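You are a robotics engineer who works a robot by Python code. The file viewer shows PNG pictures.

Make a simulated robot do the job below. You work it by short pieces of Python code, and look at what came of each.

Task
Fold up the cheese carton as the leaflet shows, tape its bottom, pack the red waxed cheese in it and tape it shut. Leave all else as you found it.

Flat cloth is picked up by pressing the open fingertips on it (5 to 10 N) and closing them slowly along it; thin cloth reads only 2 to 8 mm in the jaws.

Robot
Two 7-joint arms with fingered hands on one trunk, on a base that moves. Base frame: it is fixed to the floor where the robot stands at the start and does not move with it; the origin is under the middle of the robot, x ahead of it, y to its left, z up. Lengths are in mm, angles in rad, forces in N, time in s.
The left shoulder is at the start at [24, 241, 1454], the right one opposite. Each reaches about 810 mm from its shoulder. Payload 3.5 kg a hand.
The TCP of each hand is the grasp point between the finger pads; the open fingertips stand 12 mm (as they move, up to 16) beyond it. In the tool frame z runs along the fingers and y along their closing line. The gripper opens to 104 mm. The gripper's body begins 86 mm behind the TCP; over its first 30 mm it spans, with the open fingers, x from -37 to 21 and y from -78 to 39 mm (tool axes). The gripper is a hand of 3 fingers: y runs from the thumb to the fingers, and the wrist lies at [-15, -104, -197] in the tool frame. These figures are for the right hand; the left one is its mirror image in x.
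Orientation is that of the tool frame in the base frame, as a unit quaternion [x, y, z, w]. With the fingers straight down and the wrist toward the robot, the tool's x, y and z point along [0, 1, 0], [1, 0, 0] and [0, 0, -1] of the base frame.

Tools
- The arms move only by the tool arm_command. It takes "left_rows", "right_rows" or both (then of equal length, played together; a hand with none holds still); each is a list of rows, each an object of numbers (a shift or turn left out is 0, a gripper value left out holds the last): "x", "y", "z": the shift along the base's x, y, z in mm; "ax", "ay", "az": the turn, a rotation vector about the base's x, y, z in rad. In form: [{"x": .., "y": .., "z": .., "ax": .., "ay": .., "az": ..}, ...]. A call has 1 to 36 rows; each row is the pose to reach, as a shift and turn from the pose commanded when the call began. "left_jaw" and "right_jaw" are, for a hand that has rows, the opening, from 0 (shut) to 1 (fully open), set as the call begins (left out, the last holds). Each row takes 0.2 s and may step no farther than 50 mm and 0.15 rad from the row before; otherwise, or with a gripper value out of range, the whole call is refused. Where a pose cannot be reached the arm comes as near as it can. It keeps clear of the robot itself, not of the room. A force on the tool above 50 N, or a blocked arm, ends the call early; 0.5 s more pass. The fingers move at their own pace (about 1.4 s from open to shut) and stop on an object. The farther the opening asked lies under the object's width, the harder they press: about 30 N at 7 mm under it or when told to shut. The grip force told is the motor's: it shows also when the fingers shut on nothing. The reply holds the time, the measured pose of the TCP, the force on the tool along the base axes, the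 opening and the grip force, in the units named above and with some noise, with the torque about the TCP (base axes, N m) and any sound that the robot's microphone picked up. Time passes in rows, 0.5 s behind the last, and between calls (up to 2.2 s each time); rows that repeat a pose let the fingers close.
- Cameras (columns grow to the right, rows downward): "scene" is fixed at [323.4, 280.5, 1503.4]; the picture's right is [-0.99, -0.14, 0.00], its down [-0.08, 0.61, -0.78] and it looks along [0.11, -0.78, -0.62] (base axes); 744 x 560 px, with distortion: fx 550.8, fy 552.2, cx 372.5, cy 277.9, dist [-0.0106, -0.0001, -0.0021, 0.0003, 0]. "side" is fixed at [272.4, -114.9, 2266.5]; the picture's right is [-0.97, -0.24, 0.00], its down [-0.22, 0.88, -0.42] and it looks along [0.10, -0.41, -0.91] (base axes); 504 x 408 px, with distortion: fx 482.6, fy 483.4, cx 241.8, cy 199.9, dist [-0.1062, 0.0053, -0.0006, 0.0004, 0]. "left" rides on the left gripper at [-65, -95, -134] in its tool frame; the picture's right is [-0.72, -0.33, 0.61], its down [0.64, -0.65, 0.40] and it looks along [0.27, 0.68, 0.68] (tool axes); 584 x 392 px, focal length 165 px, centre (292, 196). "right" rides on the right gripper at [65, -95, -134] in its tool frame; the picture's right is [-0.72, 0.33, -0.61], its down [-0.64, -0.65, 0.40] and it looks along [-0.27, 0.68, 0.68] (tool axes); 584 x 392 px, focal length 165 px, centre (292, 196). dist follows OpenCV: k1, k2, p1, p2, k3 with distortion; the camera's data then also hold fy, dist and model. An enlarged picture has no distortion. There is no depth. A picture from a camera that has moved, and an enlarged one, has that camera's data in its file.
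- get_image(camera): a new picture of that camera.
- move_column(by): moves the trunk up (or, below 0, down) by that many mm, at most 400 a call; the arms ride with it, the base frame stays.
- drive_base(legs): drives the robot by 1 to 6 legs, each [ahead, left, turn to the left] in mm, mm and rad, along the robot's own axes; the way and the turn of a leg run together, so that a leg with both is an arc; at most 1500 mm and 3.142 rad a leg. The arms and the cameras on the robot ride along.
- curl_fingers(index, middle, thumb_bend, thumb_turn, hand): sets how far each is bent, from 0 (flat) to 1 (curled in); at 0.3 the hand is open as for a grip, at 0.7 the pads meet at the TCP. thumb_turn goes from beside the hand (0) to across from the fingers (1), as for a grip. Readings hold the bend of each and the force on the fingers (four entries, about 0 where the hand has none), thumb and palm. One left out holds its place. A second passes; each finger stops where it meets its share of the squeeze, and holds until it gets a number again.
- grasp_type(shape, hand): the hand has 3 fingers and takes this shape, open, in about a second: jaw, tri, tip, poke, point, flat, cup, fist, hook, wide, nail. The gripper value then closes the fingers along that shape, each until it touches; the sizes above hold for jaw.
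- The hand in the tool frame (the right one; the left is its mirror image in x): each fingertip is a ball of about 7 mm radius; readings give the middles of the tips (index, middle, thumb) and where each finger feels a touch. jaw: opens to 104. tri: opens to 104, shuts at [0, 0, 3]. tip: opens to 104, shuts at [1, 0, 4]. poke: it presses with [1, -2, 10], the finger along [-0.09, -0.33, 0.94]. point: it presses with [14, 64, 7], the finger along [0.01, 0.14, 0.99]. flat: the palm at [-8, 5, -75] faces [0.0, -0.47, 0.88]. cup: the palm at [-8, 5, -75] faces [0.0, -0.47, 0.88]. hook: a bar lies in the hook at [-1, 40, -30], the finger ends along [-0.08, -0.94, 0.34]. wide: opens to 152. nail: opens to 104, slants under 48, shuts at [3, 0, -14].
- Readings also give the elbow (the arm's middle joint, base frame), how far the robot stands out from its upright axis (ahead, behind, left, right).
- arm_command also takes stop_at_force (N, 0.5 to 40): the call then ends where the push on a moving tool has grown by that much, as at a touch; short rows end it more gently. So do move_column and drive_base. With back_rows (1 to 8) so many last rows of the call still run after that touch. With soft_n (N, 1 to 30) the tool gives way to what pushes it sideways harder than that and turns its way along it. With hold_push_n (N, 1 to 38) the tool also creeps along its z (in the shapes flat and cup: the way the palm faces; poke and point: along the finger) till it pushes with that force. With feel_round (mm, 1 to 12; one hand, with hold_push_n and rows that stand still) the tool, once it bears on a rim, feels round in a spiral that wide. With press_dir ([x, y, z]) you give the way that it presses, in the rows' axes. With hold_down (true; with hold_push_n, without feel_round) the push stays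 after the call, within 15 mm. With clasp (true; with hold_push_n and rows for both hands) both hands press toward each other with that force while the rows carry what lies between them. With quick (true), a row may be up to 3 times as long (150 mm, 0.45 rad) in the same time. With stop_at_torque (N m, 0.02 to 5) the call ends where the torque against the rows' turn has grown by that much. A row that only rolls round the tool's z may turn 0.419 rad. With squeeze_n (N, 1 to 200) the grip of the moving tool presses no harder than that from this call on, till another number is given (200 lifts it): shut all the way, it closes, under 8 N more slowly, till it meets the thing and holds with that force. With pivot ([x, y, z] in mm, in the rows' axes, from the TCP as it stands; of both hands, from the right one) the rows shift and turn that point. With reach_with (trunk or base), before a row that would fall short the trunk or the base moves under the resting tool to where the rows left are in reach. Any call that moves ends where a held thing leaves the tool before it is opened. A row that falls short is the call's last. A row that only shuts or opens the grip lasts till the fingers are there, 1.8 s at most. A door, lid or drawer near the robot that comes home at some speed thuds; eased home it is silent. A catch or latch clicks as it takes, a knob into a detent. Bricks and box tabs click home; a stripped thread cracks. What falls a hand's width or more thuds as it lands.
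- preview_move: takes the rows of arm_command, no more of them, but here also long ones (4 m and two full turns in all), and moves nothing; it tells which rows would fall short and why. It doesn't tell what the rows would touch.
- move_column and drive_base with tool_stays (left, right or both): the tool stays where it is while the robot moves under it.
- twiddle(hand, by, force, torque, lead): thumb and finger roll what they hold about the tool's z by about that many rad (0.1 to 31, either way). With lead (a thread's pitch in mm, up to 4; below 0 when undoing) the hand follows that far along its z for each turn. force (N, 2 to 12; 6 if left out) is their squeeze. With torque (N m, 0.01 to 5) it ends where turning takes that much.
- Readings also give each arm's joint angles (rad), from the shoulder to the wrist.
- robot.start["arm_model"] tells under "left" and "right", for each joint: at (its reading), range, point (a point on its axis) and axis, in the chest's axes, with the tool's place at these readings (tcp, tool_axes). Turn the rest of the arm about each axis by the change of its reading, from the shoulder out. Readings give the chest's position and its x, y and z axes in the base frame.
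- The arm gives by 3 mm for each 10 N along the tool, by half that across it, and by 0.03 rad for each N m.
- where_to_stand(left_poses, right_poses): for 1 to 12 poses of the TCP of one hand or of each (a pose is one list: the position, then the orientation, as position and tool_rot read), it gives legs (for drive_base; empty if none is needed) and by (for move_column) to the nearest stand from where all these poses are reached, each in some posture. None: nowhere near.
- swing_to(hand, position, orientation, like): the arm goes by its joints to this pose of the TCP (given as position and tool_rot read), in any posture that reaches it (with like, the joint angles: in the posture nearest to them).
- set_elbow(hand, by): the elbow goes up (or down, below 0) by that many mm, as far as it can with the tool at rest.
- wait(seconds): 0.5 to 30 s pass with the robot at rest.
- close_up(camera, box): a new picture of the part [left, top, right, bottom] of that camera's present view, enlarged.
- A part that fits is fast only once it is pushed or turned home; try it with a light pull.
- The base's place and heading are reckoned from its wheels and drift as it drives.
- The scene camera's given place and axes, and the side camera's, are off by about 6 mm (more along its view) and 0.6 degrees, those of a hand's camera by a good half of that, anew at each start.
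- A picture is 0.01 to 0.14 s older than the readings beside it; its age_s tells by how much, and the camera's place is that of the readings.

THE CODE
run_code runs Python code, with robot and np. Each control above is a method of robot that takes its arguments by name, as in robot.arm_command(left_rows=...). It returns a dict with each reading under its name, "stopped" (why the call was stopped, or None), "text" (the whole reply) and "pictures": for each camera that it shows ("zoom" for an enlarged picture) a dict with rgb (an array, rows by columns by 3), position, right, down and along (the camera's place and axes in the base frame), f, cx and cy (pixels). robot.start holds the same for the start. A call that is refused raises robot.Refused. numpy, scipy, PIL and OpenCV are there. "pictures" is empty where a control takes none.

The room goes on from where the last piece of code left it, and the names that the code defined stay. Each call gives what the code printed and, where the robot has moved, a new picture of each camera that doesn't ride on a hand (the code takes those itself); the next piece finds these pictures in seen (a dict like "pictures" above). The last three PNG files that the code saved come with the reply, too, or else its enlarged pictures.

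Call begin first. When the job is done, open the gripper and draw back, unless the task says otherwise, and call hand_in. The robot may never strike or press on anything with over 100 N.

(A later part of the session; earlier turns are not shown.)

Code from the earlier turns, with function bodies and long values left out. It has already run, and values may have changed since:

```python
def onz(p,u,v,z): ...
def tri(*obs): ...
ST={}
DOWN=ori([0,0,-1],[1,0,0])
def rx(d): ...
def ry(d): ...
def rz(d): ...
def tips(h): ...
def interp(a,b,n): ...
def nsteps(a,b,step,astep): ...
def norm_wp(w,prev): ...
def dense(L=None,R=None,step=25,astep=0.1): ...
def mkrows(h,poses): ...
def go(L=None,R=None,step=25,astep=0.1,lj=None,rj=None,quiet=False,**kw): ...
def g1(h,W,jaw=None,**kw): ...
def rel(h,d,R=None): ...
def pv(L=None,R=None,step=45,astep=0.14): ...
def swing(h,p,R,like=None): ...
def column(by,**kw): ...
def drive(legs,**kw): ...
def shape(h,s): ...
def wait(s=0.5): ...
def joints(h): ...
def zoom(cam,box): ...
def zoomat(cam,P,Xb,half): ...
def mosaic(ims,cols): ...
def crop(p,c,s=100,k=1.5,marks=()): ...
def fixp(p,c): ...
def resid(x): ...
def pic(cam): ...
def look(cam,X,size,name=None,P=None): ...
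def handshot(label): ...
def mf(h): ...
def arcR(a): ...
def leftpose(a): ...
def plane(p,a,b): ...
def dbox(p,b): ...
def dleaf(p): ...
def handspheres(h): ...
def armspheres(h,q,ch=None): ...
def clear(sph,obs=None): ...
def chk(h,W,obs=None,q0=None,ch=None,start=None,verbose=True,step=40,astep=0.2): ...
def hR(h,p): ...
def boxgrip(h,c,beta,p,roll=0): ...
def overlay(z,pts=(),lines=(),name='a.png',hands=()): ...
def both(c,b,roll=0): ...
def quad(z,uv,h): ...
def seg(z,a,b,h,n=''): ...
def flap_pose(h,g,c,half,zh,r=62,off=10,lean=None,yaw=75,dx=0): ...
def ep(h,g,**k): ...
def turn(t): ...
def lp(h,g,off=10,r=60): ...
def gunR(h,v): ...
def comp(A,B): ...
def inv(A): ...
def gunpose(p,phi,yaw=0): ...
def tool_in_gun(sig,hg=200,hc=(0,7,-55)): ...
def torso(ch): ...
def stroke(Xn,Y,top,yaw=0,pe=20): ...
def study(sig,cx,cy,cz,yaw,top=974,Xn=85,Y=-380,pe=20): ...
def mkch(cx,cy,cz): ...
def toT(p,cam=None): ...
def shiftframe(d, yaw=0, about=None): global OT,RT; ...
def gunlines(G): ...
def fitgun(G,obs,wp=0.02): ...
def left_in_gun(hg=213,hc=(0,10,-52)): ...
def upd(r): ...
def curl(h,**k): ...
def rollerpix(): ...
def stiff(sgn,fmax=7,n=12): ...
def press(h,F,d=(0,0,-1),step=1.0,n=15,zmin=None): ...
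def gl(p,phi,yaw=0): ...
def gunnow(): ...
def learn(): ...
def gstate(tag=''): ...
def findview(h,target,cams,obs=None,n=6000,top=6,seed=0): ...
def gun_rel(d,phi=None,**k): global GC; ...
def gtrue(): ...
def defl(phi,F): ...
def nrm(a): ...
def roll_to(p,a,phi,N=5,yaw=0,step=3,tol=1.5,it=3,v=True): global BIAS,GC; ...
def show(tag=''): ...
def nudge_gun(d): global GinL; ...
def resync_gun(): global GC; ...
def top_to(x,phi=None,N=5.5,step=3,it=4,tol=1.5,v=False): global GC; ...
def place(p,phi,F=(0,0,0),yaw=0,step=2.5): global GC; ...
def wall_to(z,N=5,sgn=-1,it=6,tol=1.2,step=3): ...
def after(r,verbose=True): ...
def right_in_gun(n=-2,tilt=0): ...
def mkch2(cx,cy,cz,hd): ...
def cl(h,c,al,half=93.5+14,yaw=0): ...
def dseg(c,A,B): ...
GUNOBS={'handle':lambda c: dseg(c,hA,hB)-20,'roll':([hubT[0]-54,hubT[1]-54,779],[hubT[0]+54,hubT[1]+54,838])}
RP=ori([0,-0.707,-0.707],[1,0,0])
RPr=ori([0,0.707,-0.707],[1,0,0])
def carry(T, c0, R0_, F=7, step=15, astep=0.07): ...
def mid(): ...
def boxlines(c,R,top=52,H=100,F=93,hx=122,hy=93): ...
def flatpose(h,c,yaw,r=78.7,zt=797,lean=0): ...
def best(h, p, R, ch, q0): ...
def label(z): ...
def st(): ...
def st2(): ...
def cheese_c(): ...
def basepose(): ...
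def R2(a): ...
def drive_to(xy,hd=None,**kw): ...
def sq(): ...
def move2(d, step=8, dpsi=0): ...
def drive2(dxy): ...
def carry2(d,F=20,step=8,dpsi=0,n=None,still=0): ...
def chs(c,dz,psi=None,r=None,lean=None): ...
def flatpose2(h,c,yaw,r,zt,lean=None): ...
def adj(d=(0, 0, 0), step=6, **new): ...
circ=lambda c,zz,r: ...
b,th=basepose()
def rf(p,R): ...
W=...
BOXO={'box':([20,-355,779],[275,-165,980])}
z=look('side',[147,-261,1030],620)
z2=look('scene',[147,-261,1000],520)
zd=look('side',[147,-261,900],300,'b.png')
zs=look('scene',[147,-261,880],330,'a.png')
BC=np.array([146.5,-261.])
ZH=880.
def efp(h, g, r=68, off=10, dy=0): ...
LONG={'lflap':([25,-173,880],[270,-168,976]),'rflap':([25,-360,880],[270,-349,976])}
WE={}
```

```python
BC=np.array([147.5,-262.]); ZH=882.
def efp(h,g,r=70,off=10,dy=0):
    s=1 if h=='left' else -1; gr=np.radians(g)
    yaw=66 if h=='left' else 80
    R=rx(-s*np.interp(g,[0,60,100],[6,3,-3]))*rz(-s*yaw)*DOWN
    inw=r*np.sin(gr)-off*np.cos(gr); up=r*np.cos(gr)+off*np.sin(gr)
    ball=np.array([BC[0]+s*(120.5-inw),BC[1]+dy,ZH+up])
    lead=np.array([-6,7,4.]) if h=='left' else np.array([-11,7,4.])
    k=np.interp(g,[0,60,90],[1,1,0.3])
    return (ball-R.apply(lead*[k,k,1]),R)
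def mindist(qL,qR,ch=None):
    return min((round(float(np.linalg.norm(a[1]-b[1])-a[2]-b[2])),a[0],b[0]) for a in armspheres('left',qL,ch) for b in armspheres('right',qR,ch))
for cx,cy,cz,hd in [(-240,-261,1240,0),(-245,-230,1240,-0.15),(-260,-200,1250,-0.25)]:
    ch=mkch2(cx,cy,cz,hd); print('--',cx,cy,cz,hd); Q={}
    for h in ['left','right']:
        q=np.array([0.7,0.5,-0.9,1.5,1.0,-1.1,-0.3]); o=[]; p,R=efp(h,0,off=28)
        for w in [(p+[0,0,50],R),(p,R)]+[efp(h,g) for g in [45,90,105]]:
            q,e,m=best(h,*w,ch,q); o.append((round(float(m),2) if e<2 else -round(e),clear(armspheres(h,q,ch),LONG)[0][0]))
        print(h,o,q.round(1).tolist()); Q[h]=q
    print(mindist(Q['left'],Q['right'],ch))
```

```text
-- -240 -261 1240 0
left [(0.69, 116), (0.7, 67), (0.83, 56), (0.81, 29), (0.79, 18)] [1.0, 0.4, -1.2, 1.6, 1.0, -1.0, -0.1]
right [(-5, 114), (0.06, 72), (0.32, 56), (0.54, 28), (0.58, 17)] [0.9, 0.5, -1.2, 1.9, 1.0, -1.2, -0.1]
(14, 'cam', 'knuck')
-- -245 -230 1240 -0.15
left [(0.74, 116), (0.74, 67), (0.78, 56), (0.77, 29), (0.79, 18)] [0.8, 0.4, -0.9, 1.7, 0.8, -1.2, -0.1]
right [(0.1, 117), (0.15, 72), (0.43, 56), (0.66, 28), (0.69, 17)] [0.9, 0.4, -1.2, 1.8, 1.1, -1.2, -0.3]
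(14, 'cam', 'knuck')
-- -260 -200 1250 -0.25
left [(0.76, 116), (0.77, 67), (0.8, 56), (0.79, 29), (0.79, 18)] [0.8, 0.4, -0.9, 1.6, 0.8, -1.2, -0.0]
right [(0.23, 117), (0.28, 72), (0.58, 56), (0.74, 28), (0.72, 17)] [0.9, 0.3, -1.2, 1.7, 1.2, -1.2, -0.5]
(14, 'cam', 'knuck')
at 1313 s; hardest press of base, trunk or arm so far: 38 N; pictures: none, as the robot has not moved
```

```python
def efp(h,g,r=70,off=10,dy=0):
    s=1 if h=='left' else -1; gr=np.radians(g)
    yaw=70 if h=='left' else 80
    R=rx(-s*np.interp(g,[0,60,100],[6,3,-2]))*rz(-s*yaw)*DOWN
    inw=r*np.sin(gr)-off*np.cos(gr); up=r*np.cos(gr)+off*np.sin(gr)
    ball=np.array([BC[0]+s*(120.5-inw),BC[1]+dy,ZH+up])
    lead=np.array([-6,7,4.]) if h=='left' else np.array([-11,7,4.])
    k=np.interp(g,[0,60,90],[1,1,0.3])
    return (ball-R.apply(lead*[k,k,1]),R)
go(R=[rel('right',[0,0,60])],L=[([170,-60,1110],RP)],lj=0,rj=0,squeeze_n=10,quiet=True)
drive_to([-286,-196],hd=-0.25); column(-30)
WE={}
for h in ['left','right']:
    s=1 if h=='left' else -1
    p,R=efp(h,0,off=30); WE[h]=[(p+[0,s*40,75],R),(p,R)]
    q,_,_,_=chk(h,WE[h]+[efp(h,g) for g in [0,45,90,105]],obs={**LONG,**BOXO} if 0 else LONG); print(q.round(2).tolist())
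t=pv(L=WE['left']+[efp('left',g) for g in [0,45,90,105]],R=WE['right']+[efp('right',g) for g in [0,45,90,105]])
if 'every row' in t:
    go(L=WE['left'][:1],R=WE['right'][:1],step=22,astep=0.09)
    z=look('side',[147,-261,980],480); overlay(z,hands=['left','right'],name='b.png')
    z2=look('scene',[147,-261,980],420); overlay(z2,hands=['left','right'],name='a.png')
```

```text
chest [-261.6 -201.6 1282.7] [14.5, -366.0, -0.323]
base (array([-286.6, -198. ]), np.float64(-0.24736133507990793))
chest [-255.5 -203.2 1253.5]
l [ 301.2 -213.  1030.1] err 0.0 marg 0.75 j6 [(130, 'knuck', 'lflap'), (135, 'palm', 'lflap')] elb [  90.   96. 1128.]
l [ 301.2 -253.   955.1] err 0.0 marg 0.81 j2 [(68, 'w3', 'lflap'), (78, 'palm', 'lflap')] elb [  82.   64. 1099.]
l [ 281.2 -253.   955.1] err 0.0 marg 0.85 j2 [(65, 'w3', 'lflap'), (73, 'palm', 'lflap')] elb [  75.   75. 1092.]
l [ 228.8 -253.1  942. ] err 0.0 marg 0.85 j4 [(56, 'w3', 'lflap'), (64, 'palm', 'lflap')] elb [  60.   94. 1076.]
l [ 199.  -259.5  896. ] err 0.0 marg 0.83 j4 [(27, 'w3', 'lflap'), (31, 'w2', 'lflap')] elb [  48.   87. 1059.]
l [ 198.8 -259.6  877.6] err 0.0 marg 0.85 j2 [(16, 'w2', 'lflap'), (19, 'w3', 'lflap')] elb [  45.   82. 1054.]
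[0.83, 0.45, -0.98, 1.64, 0.88, -1.11, -0.08]
r [ -15.  -307.4 1030.5] err 0.0 marg 0.17 j4 [(122, 'knuck', 'rflap'), (131, 'palm', 'rflap')] elb [-145. -646. 1086.]
r [ -15.  -267.4  955.5] err 0.0 marg 0.26 j4 [(73, 'w3', 'rflap'), (79, 'palm', 'rflap')] elb [-157. -617. 1047.]
r [   5.  -267.4  955.5] err 0.0 marg 0.34 j4 [(67, 'w3', 'rflap'), (74, 'palm', 'rflap')] elb [-147. -612. 1050.]
r [  57.4 -267.2  942.2] err 0.0 marg 0.56 j4 [(56, 'w3', 'rflap'), (64, 'knuck', 'lflap')] elb [-119. -592. 1056.]
r [  93.4 -263.4  896. ] err 0.0 marg 0.73 j2 [(26, 'w3', 'rflap'), (31, 'w2', 'rflap')] elb [-102. -565. 1053.]
r [  93.6 -263.4  877.6] err 0.0 marg 0.72 j2 [(15, 'w2', 'rflap'), (17, 'cam', 'rflap')] elb [-104. -561. 1049.]
[0.86, 0.32, -1.12, 1.68, 1.13, -1.22, -0.55]
PV 21 every row is in reach
left fingertips at the last pose, as now bent (base frame): [[489.0, -469.0, 874.0], [505.0, -462.0, 875.0], [493.0, -459.0, 876.0]]
right fingertips at the last pose, as now bent (base frame): [[384.0, -456.0, 874.0], [400.0, -462.0, 875.0], [389.0, -465.0, 876.0]]
L p [ 302.4 -213.3 1030.9] err [ 1.1 -0.3  0.8] rot [0.1 0.1 0.1] F [-0.1 -0.8 -0.1] M [-0.02, 0.01, -0.01] w 0.0 g 10.1 ff [0.1, 0.1, 0.0, 0.0, 0.1, 0.0]
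R p [ -14.1 -308.1 1030.4] err [ 1.  -0.8 -0.1] rot [0.2 0.4 0.1] F [-0.   0.6  0.2] M [0.03, 0.03, 0.0] w 0.0 g 9.6 ff [0.1, 0.1, 0.0, 0.1, 0.0, 0.1]
at 1325 s; hardest press of base, trunk or arm so far: 38 N; pictures: scene, side, b.png, a.png
```

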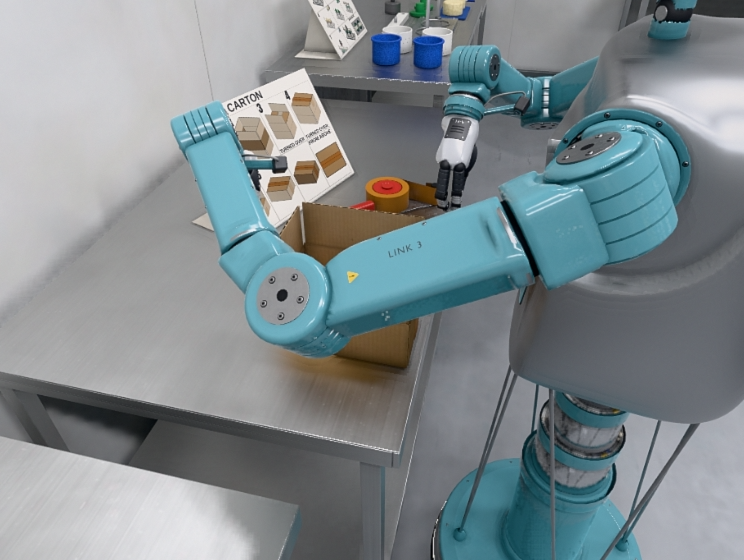

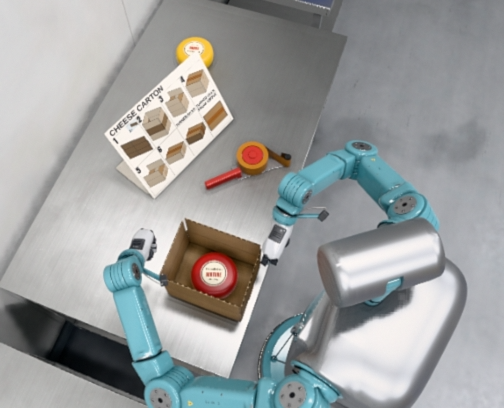

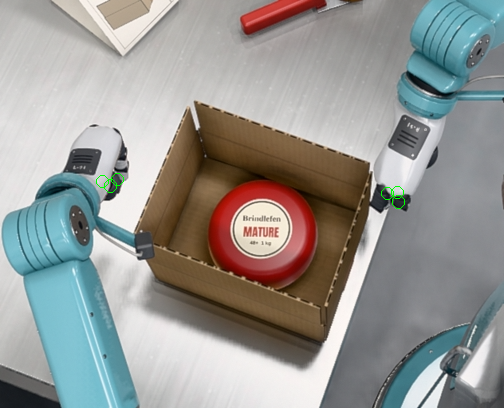

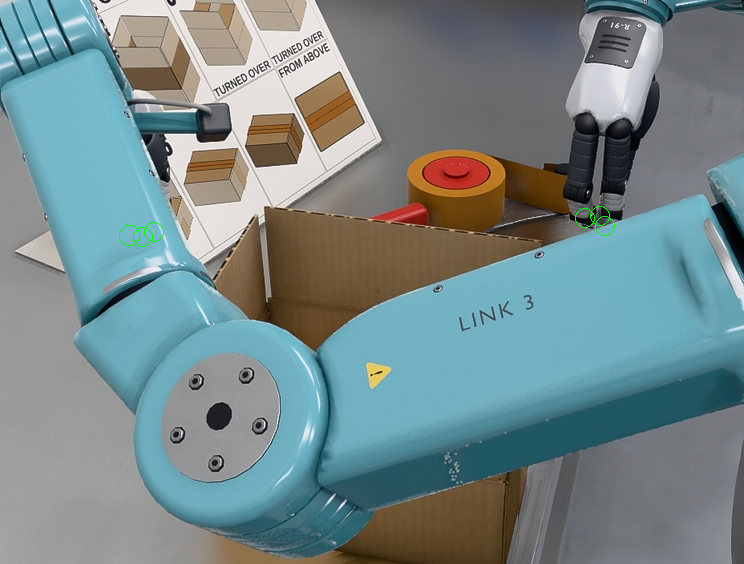

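```python
go(L=WE['left'][1:],R=WE['right'][1:],step=12,quiet=True)
for gs in [[0],[10,20],[30,40],[50,60]]:
    go(L=[efp('left',g) for g in gs],R=[efp('right',g) for g in gs],step=5,quiet=True); wait(.5)
    print(gs[-1],mf('left'),mf('right'))
    if max(np.linalg.norm(mf('left')),np.linalg.norm(mf('right')))>13: break
z=look('side',[147,-261,930],420,'b.png'); zr=look('right',[147,-261,900],330,'c.png')
```

```text
0 [ 1.1 -0.3 -0.1] [-0.5 -0.  -0.1]
20 [ 4.8 -0.3 -0.1] [-3.   0.2  0.2]
40 [ 3.4 -0.1  1.7] [-4.3  1.1  1.2]
60 [2.1 0.2 2.4] [-3.2  1.2  2.4]
at 1335 s; hardest press of base, trunk or arm so far: 38 N; pictures: scene, side, b.png, c.png
```

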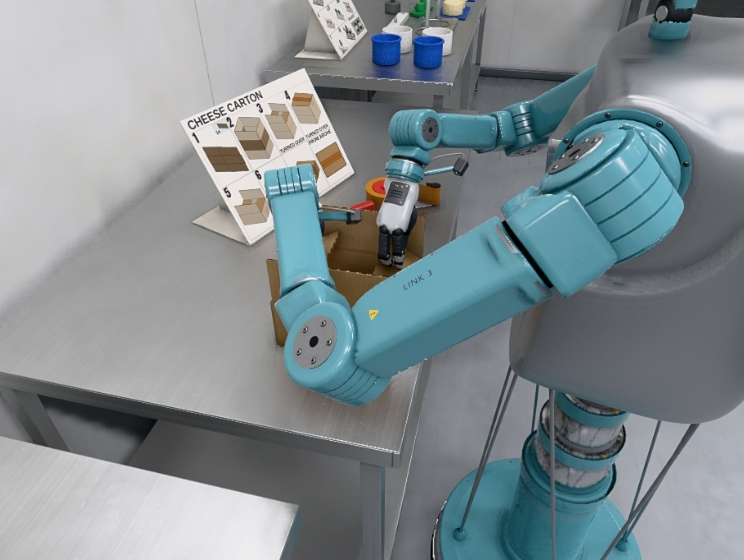

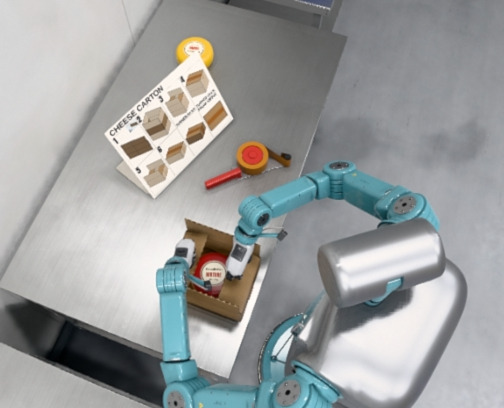

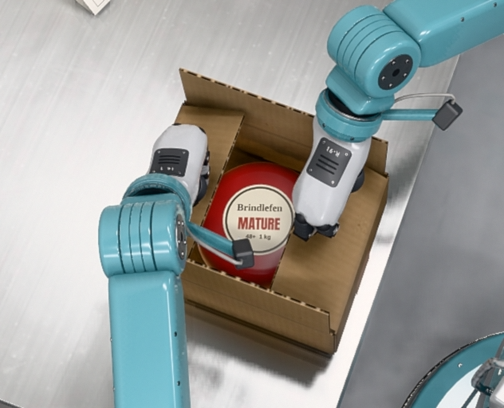

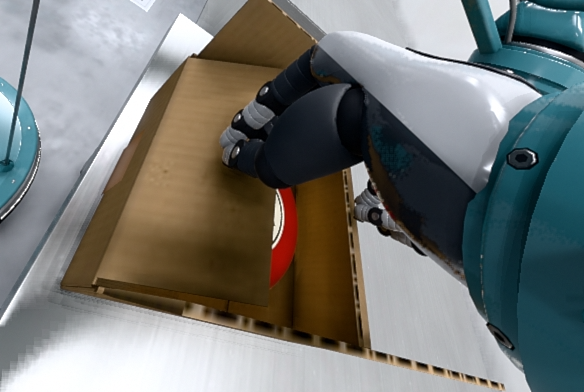

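```python
GG={'left':60,'right':60}
for g in [75,90,98,103,107,110,113,116]:
    act={}
    for h in GG:
        if g<=98 or mf(h)[2]<7.5: GG[h]=g; act[h]=1
    if not act: break
    go(L=[efp('left',GG['left'],r=66)],R=[efp('right',GG['right'],r=66)],step=4,quiet=True); wait(.5)
    print(GG,mf('left'),mf('right'),tips('left')[:,2].min().round(1),tips('right')[:,2].min().round(1))
wait(1.5)
go(L=[efp('left',g,r=66,off=14) for g in [90,70,55]],R=[efp('right',g,r=66,off=14) for g in [90,70,55]],step=8,quiet=True)
go(L=[rel('left',[0,0,80]),rel('left',[-20,90,130])],R=[rel('right',[0,0,80])],step=20,quiet=True)
z=look('side',[147,-261,900],360,'b.png'); zr=look('right',[147,-261,900],330,'c.png'); z2=look('scene',[147,-261,900],360,'a.png')
```

```text
{'left': 75, 'right': 75} [1.7 0.9 2.7] [-2.8  0.2  2.5] 911.8 910.4
{'left': 90, 'right': 90} [1.1 0.8 2.3] [-2.2 -1.4  3.9] 894.9 894.0
{'left': 98, 'right': 98} [-0.1 -0.4  2.9] [-1.5  0.5  4. ] 883.6 885.3
{'left': 103, 'right': 103} [-0.6 -0.8  3.4] [-0.7 -0.4  3.9] 879.0 879.7
{'left': 107, 'right': 107} [ 0.5 -0.   3.5] [-0.8 -0.5  3.8] 875.8 873.9
{'left': 110, 'right': 110} [ 0.1 -0.3  2.9] [-0.2 -0.1  3.4] 871.3 871.3
{'left': 113, 'right': 113} [ 0.  -0.2  4.1] [ 1.6 -0.9 10.4] 867.4 871.4
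{'left': 116, 'right': 113} [-1.5 -0.7  6.9] [ 2.2 -0.6  9.8] 867.9 871.4
at 1352 s; hardest press of base, trunk or arm so far: 38 N; pictures: scene, side, b.png, c.png, a.png
```

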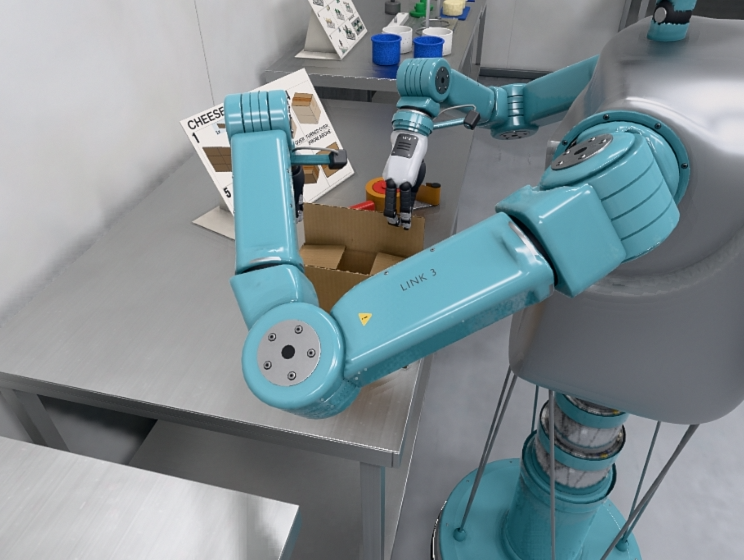

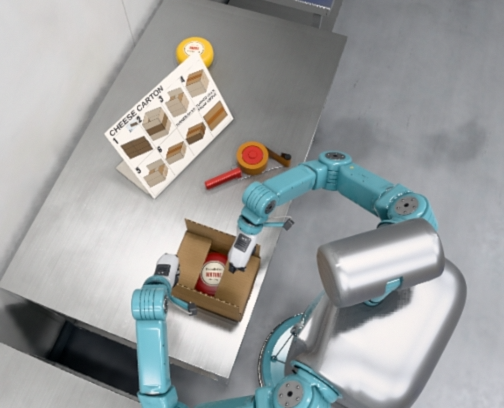

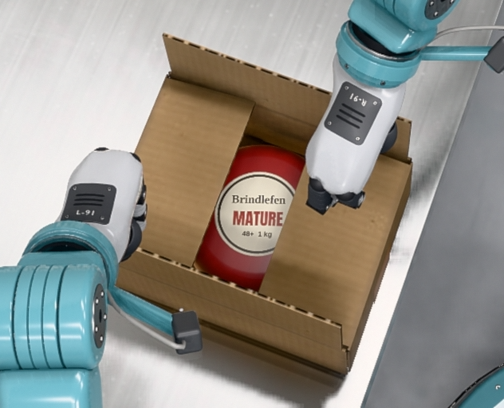

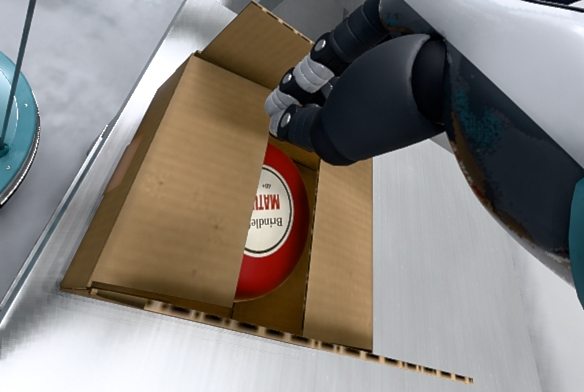

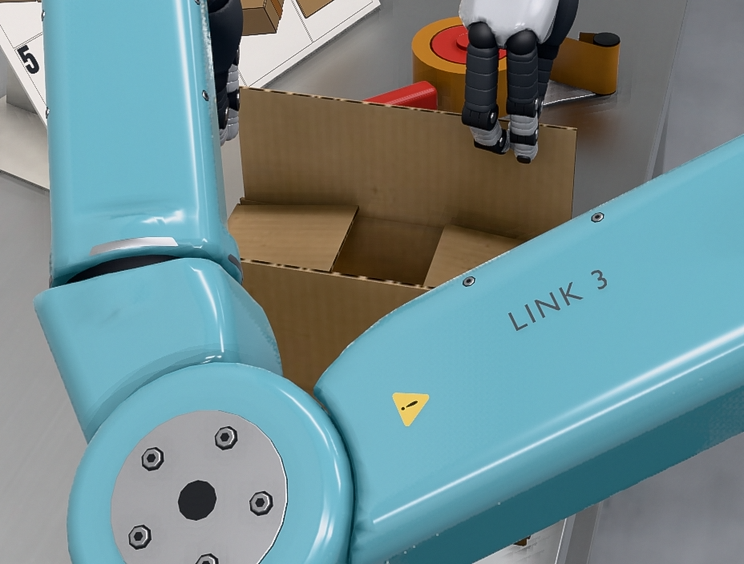

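```python
print(tri((z2,358,207),(z,254,100)))
go(L=[([170,-90,1090],rx(-30)*rz(-60)*DOWN)],R=[([130,-330,1070],rx(10)*rz(30)*DOWN)],step=20,astep=0.09,quiet=True)
drive_to([-290,-262],hd=0)
ZL=884.
def lp2(h,g,off=10,r=62): return flap_pose(h,g,BC,92.5,ZL,r=r,off=off,lean=np.interp(g,[0,45,90],[38,33,30]),yaw=78,dx=(2 if h=='left' else -2))
RHD=rx(-4)*DOWN
PH=np.array([BC[0],BC[1]-42,893.])
WR=[(PH+[0,0,110],RHD),(PH+[0,0,25],RHD)]
p,R=lp2('left',0,off=30); WLf=[(p+[0,20,60],R),(p,R)]
qR,_,_,_=chk('right',WR+[(PH,RHD)],obs={'rflap':LONG['rflap']})
qL,_,_,_=chk('left',WLf+[lp2('left',g) for g in [0,30,60,72]]); print(mindist(qL,qR))
t=pv(L=WLf,R=WR)
if 'every row' in t:
    go(L=WLf[:1],R=WR[:1],rj=1.0,step=20,astep=0.09)
    z=look('side',[147,-261,950],440); overlay(z,hands=['left','right'],name='b.png')
    z2=look('scene',[147,-261,950],400); overlay(z2,hands=['left','right'],name='a.png')
```

```text
(array([ 183.3, -354.6,  889.6]), [0.4, 0.4])
chest [-258.  -258.  1252.7] [3.9, -426.3, -0.072]
base (array([-292.6, -258.9]), np.float64(0.0036386649200920995))
r [ 147.5 -304.  1003. ] err 0.0 marg 0.03 j6 [(96, 'knuck', 'rflap'), (110, 'palm', 'rflap')] elb [   9. -558. 1085.]
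r [ 147.5 -304.   918. ] err 0.0 marg 0.24 j6 [(32, 'knuck', 'rflap'), (36, 'palm', 'rflap')] elb [ -19. -571. 1055.]
r [ 147.5 -304.   893. ] err 0.0 marg 0.31 j6 [(22, 'palm', 'rflap'), (26, 'w3', 'rflap')] elb [ -26. -573. 1047.]
l [ 149.5 -117.3 1008.8] err 0.0 marg 0.80 j4 [(127, 'fore', 'nb'), (131, 'fore', 'nb')] elb [-119.  173. 1048.]
l [ 149.5 -137.3  948.8] err 0.0 marg 0.88 j6 [(88, 'fore', 'nb'), (99, 'fore', 'nb')] elb [-124.  151. 1026.]
l [ 149.5 -157.3  948.8] err 0.0 marg 0.89 j4 [(90, 'fore', 'nb'), (101, 'fore', 'nb')] elb [-120.  142. 1022.]
l [ 149.5 -189.8  945.6] err 0.0 marg 0.84 j4 [(101, 'fore', 'nb'), (103, 'fore', 'nb')] elb [-108.  130. 1021.]
l [ 149.5 -216.3  926.6] err 0.0 marg 0.86 j4 [(100, 'fore', 'nb'), (110, 'fore', 'nb')] elb [-100.  114. 1015.]
l [ 149.5 -223.6  915.7] err 0.0 marg 0.89 j2 [(99, 'fore', 'nb'), (110, 'fore', 'nb')] elb [ -99.  108. 1013.]
(51, 'knuck', 'knuck')
PV 8 every row is in reach
left fingertips at the last pose, as now bent (base frame): [[447.0, -344.0, 948.0], [464.0, -341.0, 945.0], [453.0, -337.0, 944.0]]
right fingertips at the last pose, as now bent (base frame): [[442.0, -498.0, 915.0], [440.0, -515.0, 917.0], [435.0, -504.0, 918.0]]
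L p [ 149.9 -117.6 1008.6] err [ 0.4 -0.3 -0.2] rot [-0.3 -0.2 -0.1] F [-0.5  0.4  0.5] M [-0.0, 0.01, 0.0] w 0.0 g 10.0 ff [0.0, 0.0, 0.0, 0.0, 0.0, 0.0]
R p [ 148.  -304.2 1004.9] err [ 0.5 -0.2  1.9] rot [ 0.1 -0.2 -0.2] F [-0.7 -0.5 -0.2] M [0.01, 0.0, -0.02] w 97.9 g 0.1 ff [0.0, 0.0, 0.0, 0.0, 0.0, 0.0]
at 1359 s; hardest press of base, trunk or arm so far: 38 N; pictures: scene, side, b.png, a.png
```

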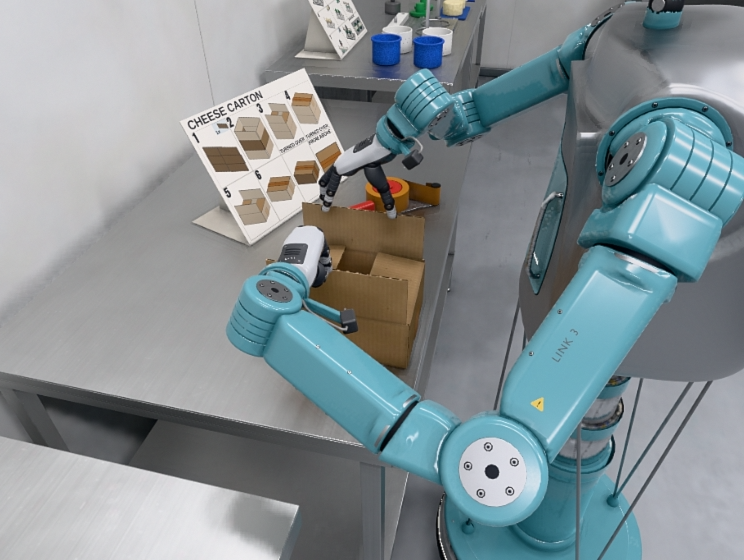

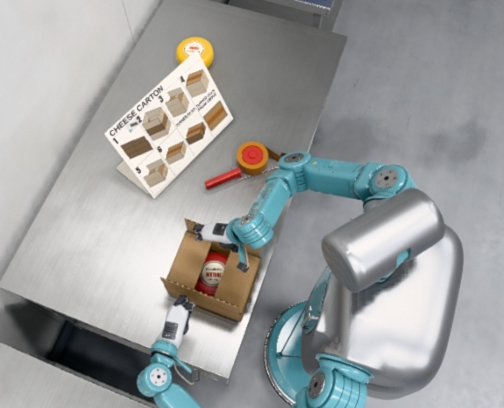

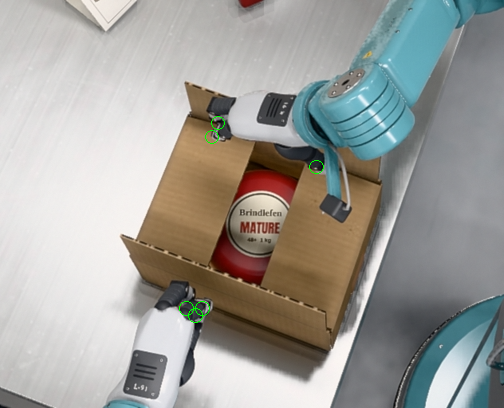

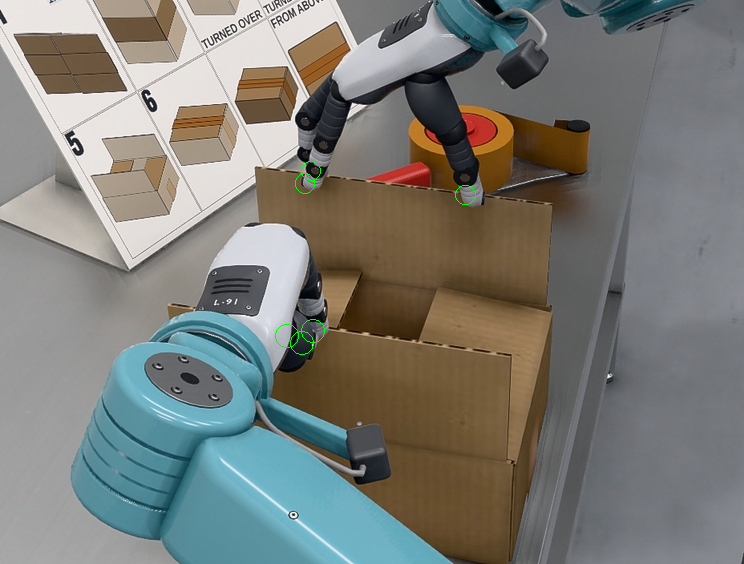

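```python
go(L=WLf[1:],R=[(PH+[0,0,25],RHD)],step=12,quiet=True)
go(R=[(PH+[0,0,-10],RHD)],step=4,quiet=True); wait(.5); print(mf('right'),ST['right_finger forces'],tips('right'))
for gs in [[0],[10,20],[30,45],[60,72]]:
    go(L=[lp2('left',g) for g in gs],step=5,quiet=True); wait(.5)
    print(gs[-1],mf('left'),mf('right'))
    if np.linalg.norm(mf('left'))>13: break
z=look('side',[147,-261,930],420,'b.png'); z2=look('scene',[147,-261,900],360,'a.png')
```

```text
[-0.1 -0.5  2.8] [0.0, 1.2, 0.0, 0.0, 1.5, 0.0] [[ 205.2 -297.3  882.2]
 [ 205.6 -314.4  882.7]
 [  86.9 -303.4  885. ]]
0 [-0.6  2.1 -0.8] [-0.4 -0.8  2.2]
20 [-0.6  4.7 -0.1] [-0.3 -0.6  2. ]
45 [-0.6  5.5  3.2] [ 0.4 -0.2  2. ]
72 [0.8 5.7 4.9] [ 0.  -0.4  2.2]
at 1375 s; hardest press of base, trunk or arm so far: 38 N; pictures: scene, side, b.png, a.png
```

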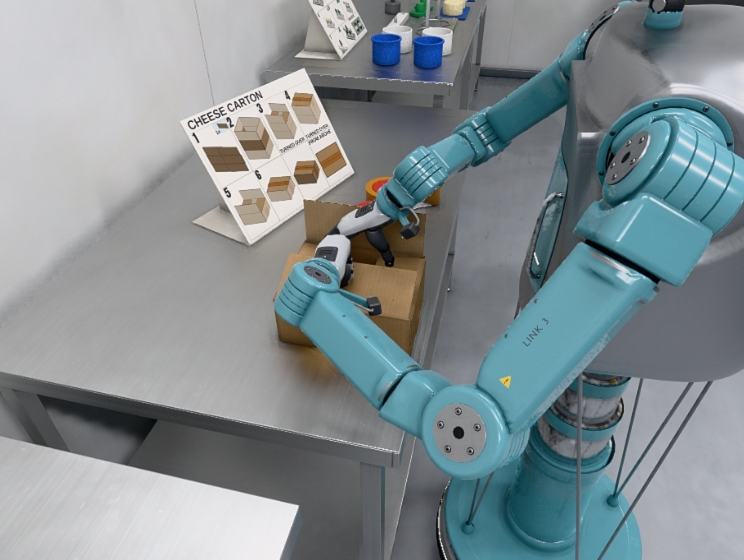

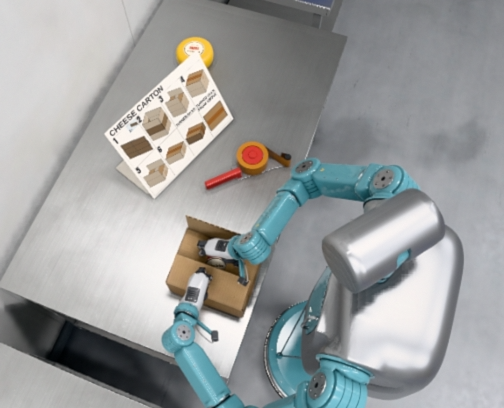

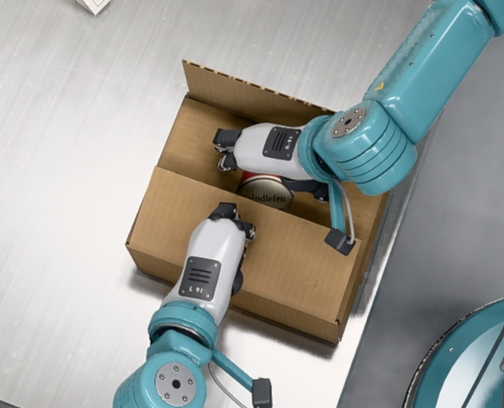

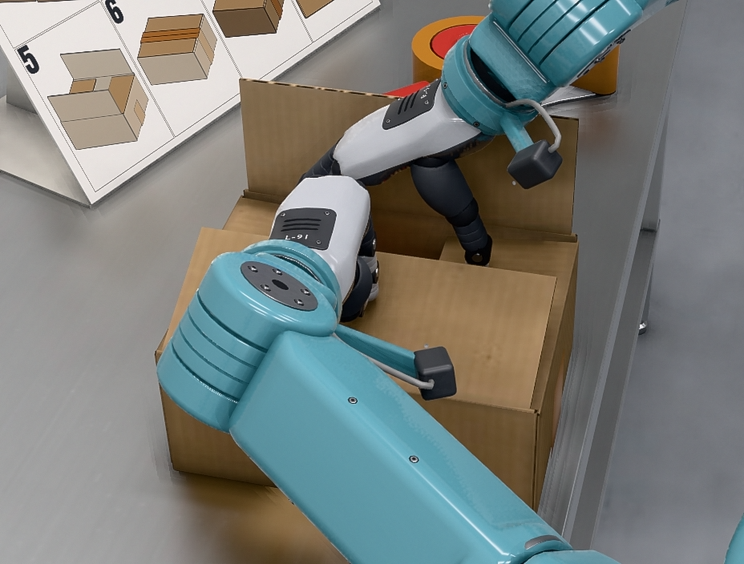

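```python
pts=[onz(z,*uv,884) for uv in [(125,245),(338,325),(188,93)]]; print(pts, onz(z,182,60,976))
BC=((pts[1]+pts[2])/2)[:2]; print(BC)
p,R=lp2('right',0,off=34)
WRr=[(PH+[0,0,60],RHD),(PH+[0,-15,125],RHD),([BC[0],BC[1]-120,1030],rx(25)*rz(45)*DOWN),(p+[0,-5,50],R),(p,R)]
chk('right',WRr,obs={**GUNOBS}); t=pv(R=WRr)
if 'every row' in t:
    go(R=WRr[:2],step=15,quiet=True)
    go(R=WRr[2:4],rj=0,step=18,astep=0.09,squeeze_n=10,quiet=True)
    go(R=WRr[4:],step=12)
    z=look('side',[147,-270,930],420); overlay(z,hands=['right'],name='b.png')
```

```text
[array([ 266.2, -182. ,  884. ]), array([  23.8, -179. ,  884. ]), array([ 269.8, -365.6,  884. ])] [ 266.9 -367.7  976. ]
[ 146.8 -272.3]
r [ 147.5 -304.   953. ] err 0.0 marg 0.15 j6 [(196, 'knuck', 'table'), (207, 'elbow', 'roll')] elb [ -11. -565. 1062.]
r [ 147.5 -319.  1018. ] err 0.0 marg 0.03 j6 [(217, 'elbow', 'roll'), (232, 'elbow', 'table')] elb [  15. -575. 1104.]
r [ 146.8 -392.3 1030. ] err 0.0 marg 0.40 j4 [(232, 'elbow', 'roll'), (260, 'elbow', 'table')] elb [-114. -745. 1127.]
r [ 144.8 -406.   998.8] err 0.0 marg 0.78 j5 [(192, 'wrist', 'roll'), (198, 'fore', 'roll')] elb [-123. -709. 1066.]
r [ 144.8 -401.   948.8] err 0.0 marg 0.79 j5 [(144, 'wrist', 'roll'), (156, 'fore', 'roll')] elb [-128. -694. 1048.]
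PV 18 every row is in reach
right fingertips at the last pose, as now bent (base frame): [[439.0, -553.0, 984.0], [456.0, -556.0, 981.0], [414.0, -641.0, 917.0]]
R p [ 146.3 -399.8  950.5] err [1.5 1.2 1.7] rot [-0.1 -0.2 -0. ] F [ 0.3 -0.2  0.4] M [0.01, 0.01, -0.02] w 0.1 g 9.7 ff [0.0, 0.0, 0.0, 0.0, 0.1, 0.1]
at 1385 s; hardest press of base, trunk or arm so far: 38 N; pictures: scene, side, b.png
```

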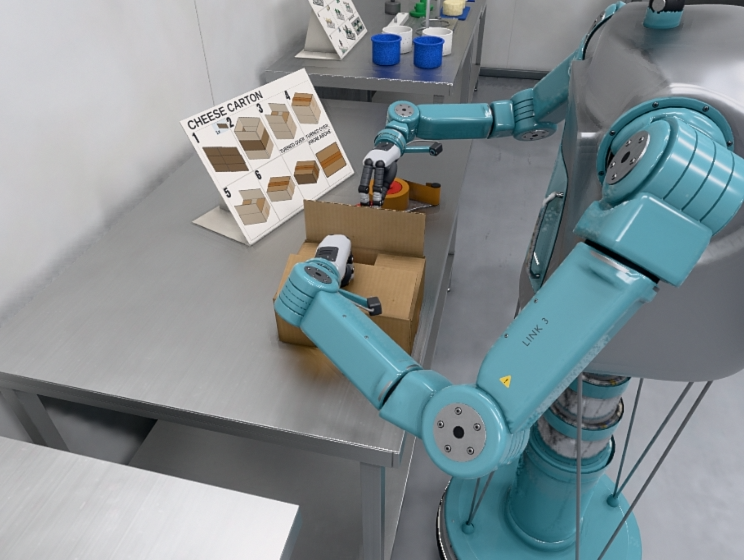

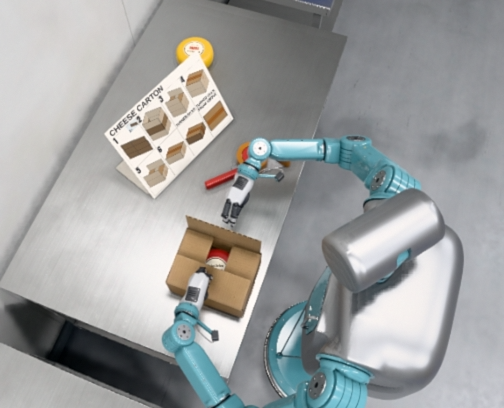

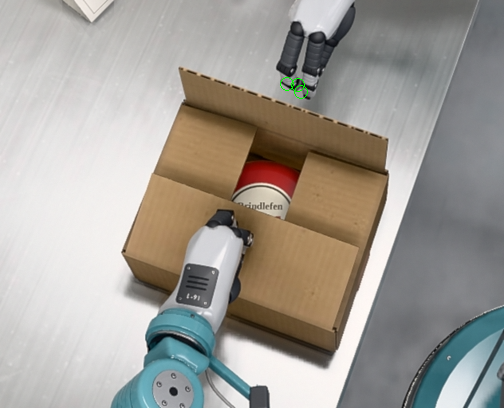

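```python
for gs in [[0],[10,20],[30,45],[60,72]]:
    go(R=[lp2('right',g) for g in gs],step=5,quiet=True); wait(.5)
    print(gs[-1],mf('left'),mf('right'))
    if np.linalg.norm(mf('right'))>13: break
else:
    for g in [80,88,93,97,100,103]:
        go(L=[lp2('left',g,r=58)],R=[lp2('right',g,r=58)],step=3,quiet=True); wait(.5)
        print(g,mf('left'),mf('right'),tips('left')[:,2].min().round(1),tips('right')[:,2].min().round(1))
        if max(mf('left')[2],mf('right')[2])>13: break
z=look('side',[147,-270,900],380,'b.png'); z2=look('scene',[147,-270,900],360,'a.png')
```

```text
0 [0.6 2.5 3.4] [ 0.1 -0.5  0.3]
20 [-0.2  2.8  2.7] [-0.7 -5.5 -0.4]
45 [0.4 2.8 3. ] [-1.7 -6.2  2. ]
72 [0.5 2.4 3.1] [-0.3 -4.6  4.5]
80 [-0.1  2.8  3.9] [-0.7 -1.4  5.2] 905.3 907.2
88 [-0.2  1.6  4.5] [-0.3 -1.1  5.3] 899.4 900.2
93 [0.8 1.8 4.3] [-0.7 -1.5  5. ] 893.5 895.0
97 [-0.8  4.7 10.3] [ 0.3 -2.5  8.4] 892.7 894.3
100 [-1.7  3.8 16.2] [-0.5 -5.4 12.9] 892.2 893.8
at 1401 s; hardest press of base, trunk or arm so far: 38 N; pictures: scene, side, b.png, a.png
```

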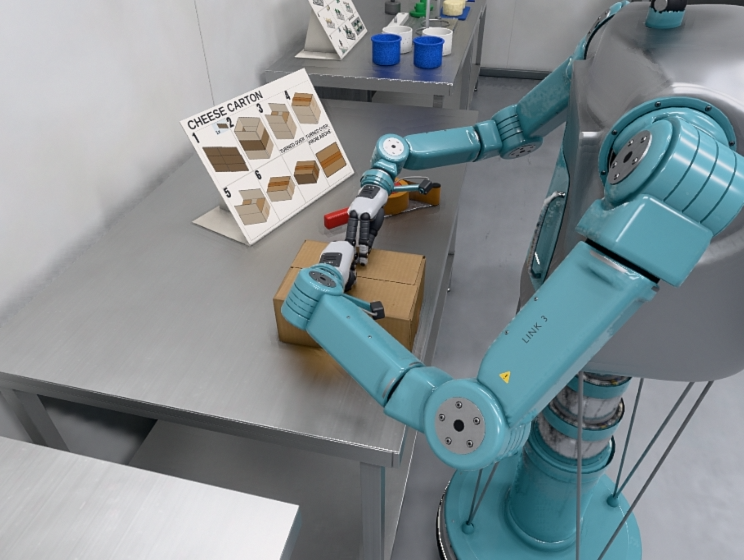

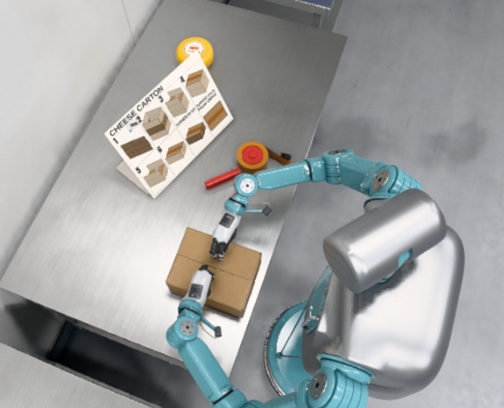

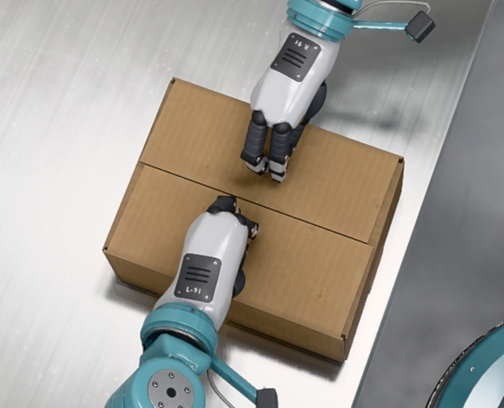

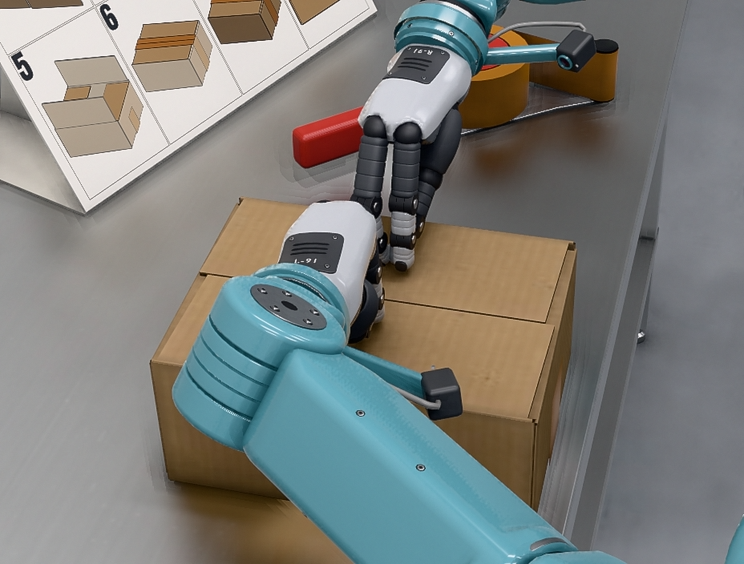

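```python
ZT=887.
print(tri((z,140,162),(z2,201,273)),tri((z,372,245),(z2,551,323)))
SA,SB=seg(z,(140,162),(372,245),ZT,'seam'); PQ=quad(z,[(173,77),(403,157),(346,340),(103,249)],ZT-2)
go(L=[lp2('left',g,off=16) for g in [85,65,50]],R=[lp2('right',g,off=16) for g in [85,65,50]],step=6,quiet=True)
go(L=[rel('left',[0,60,70]),([150,-40,1080],RP)],R=[rel('right',[0,-60,70]),([160,-560,1020],rx(15)*DOWN)],step=20,astep=0.09,quiet=True)
z=look('side',[147,-270,900],380,'b.png'); z2=look('scene',[147,-270,900],360,'a.png')
```

```text
(array([ 267.1, -274.4,  883.3]), [0.2, 0.2]) (array([  29.6, -272.2,  885.6]), [0.6, 0.6])
seam [ 266.4 -273.4] [  28.9 -271.9] mid [ 147.7 -272.6] len 237.4 ang 179.6
[[270.7, -366.1], [29.7, -364.5], [22.0, -180.4], [266.0, -183.1]] centre [ 147.1 -273.5  885. ]
 sides [(241.0, 179.6), (184.3, 92.4), (244.0, -0.7), (183.1, -88.5)]
at 1409 s; hardest press of base, trunk or arm so far: 38 N; pictures: scene, side, b.png, a.png
```

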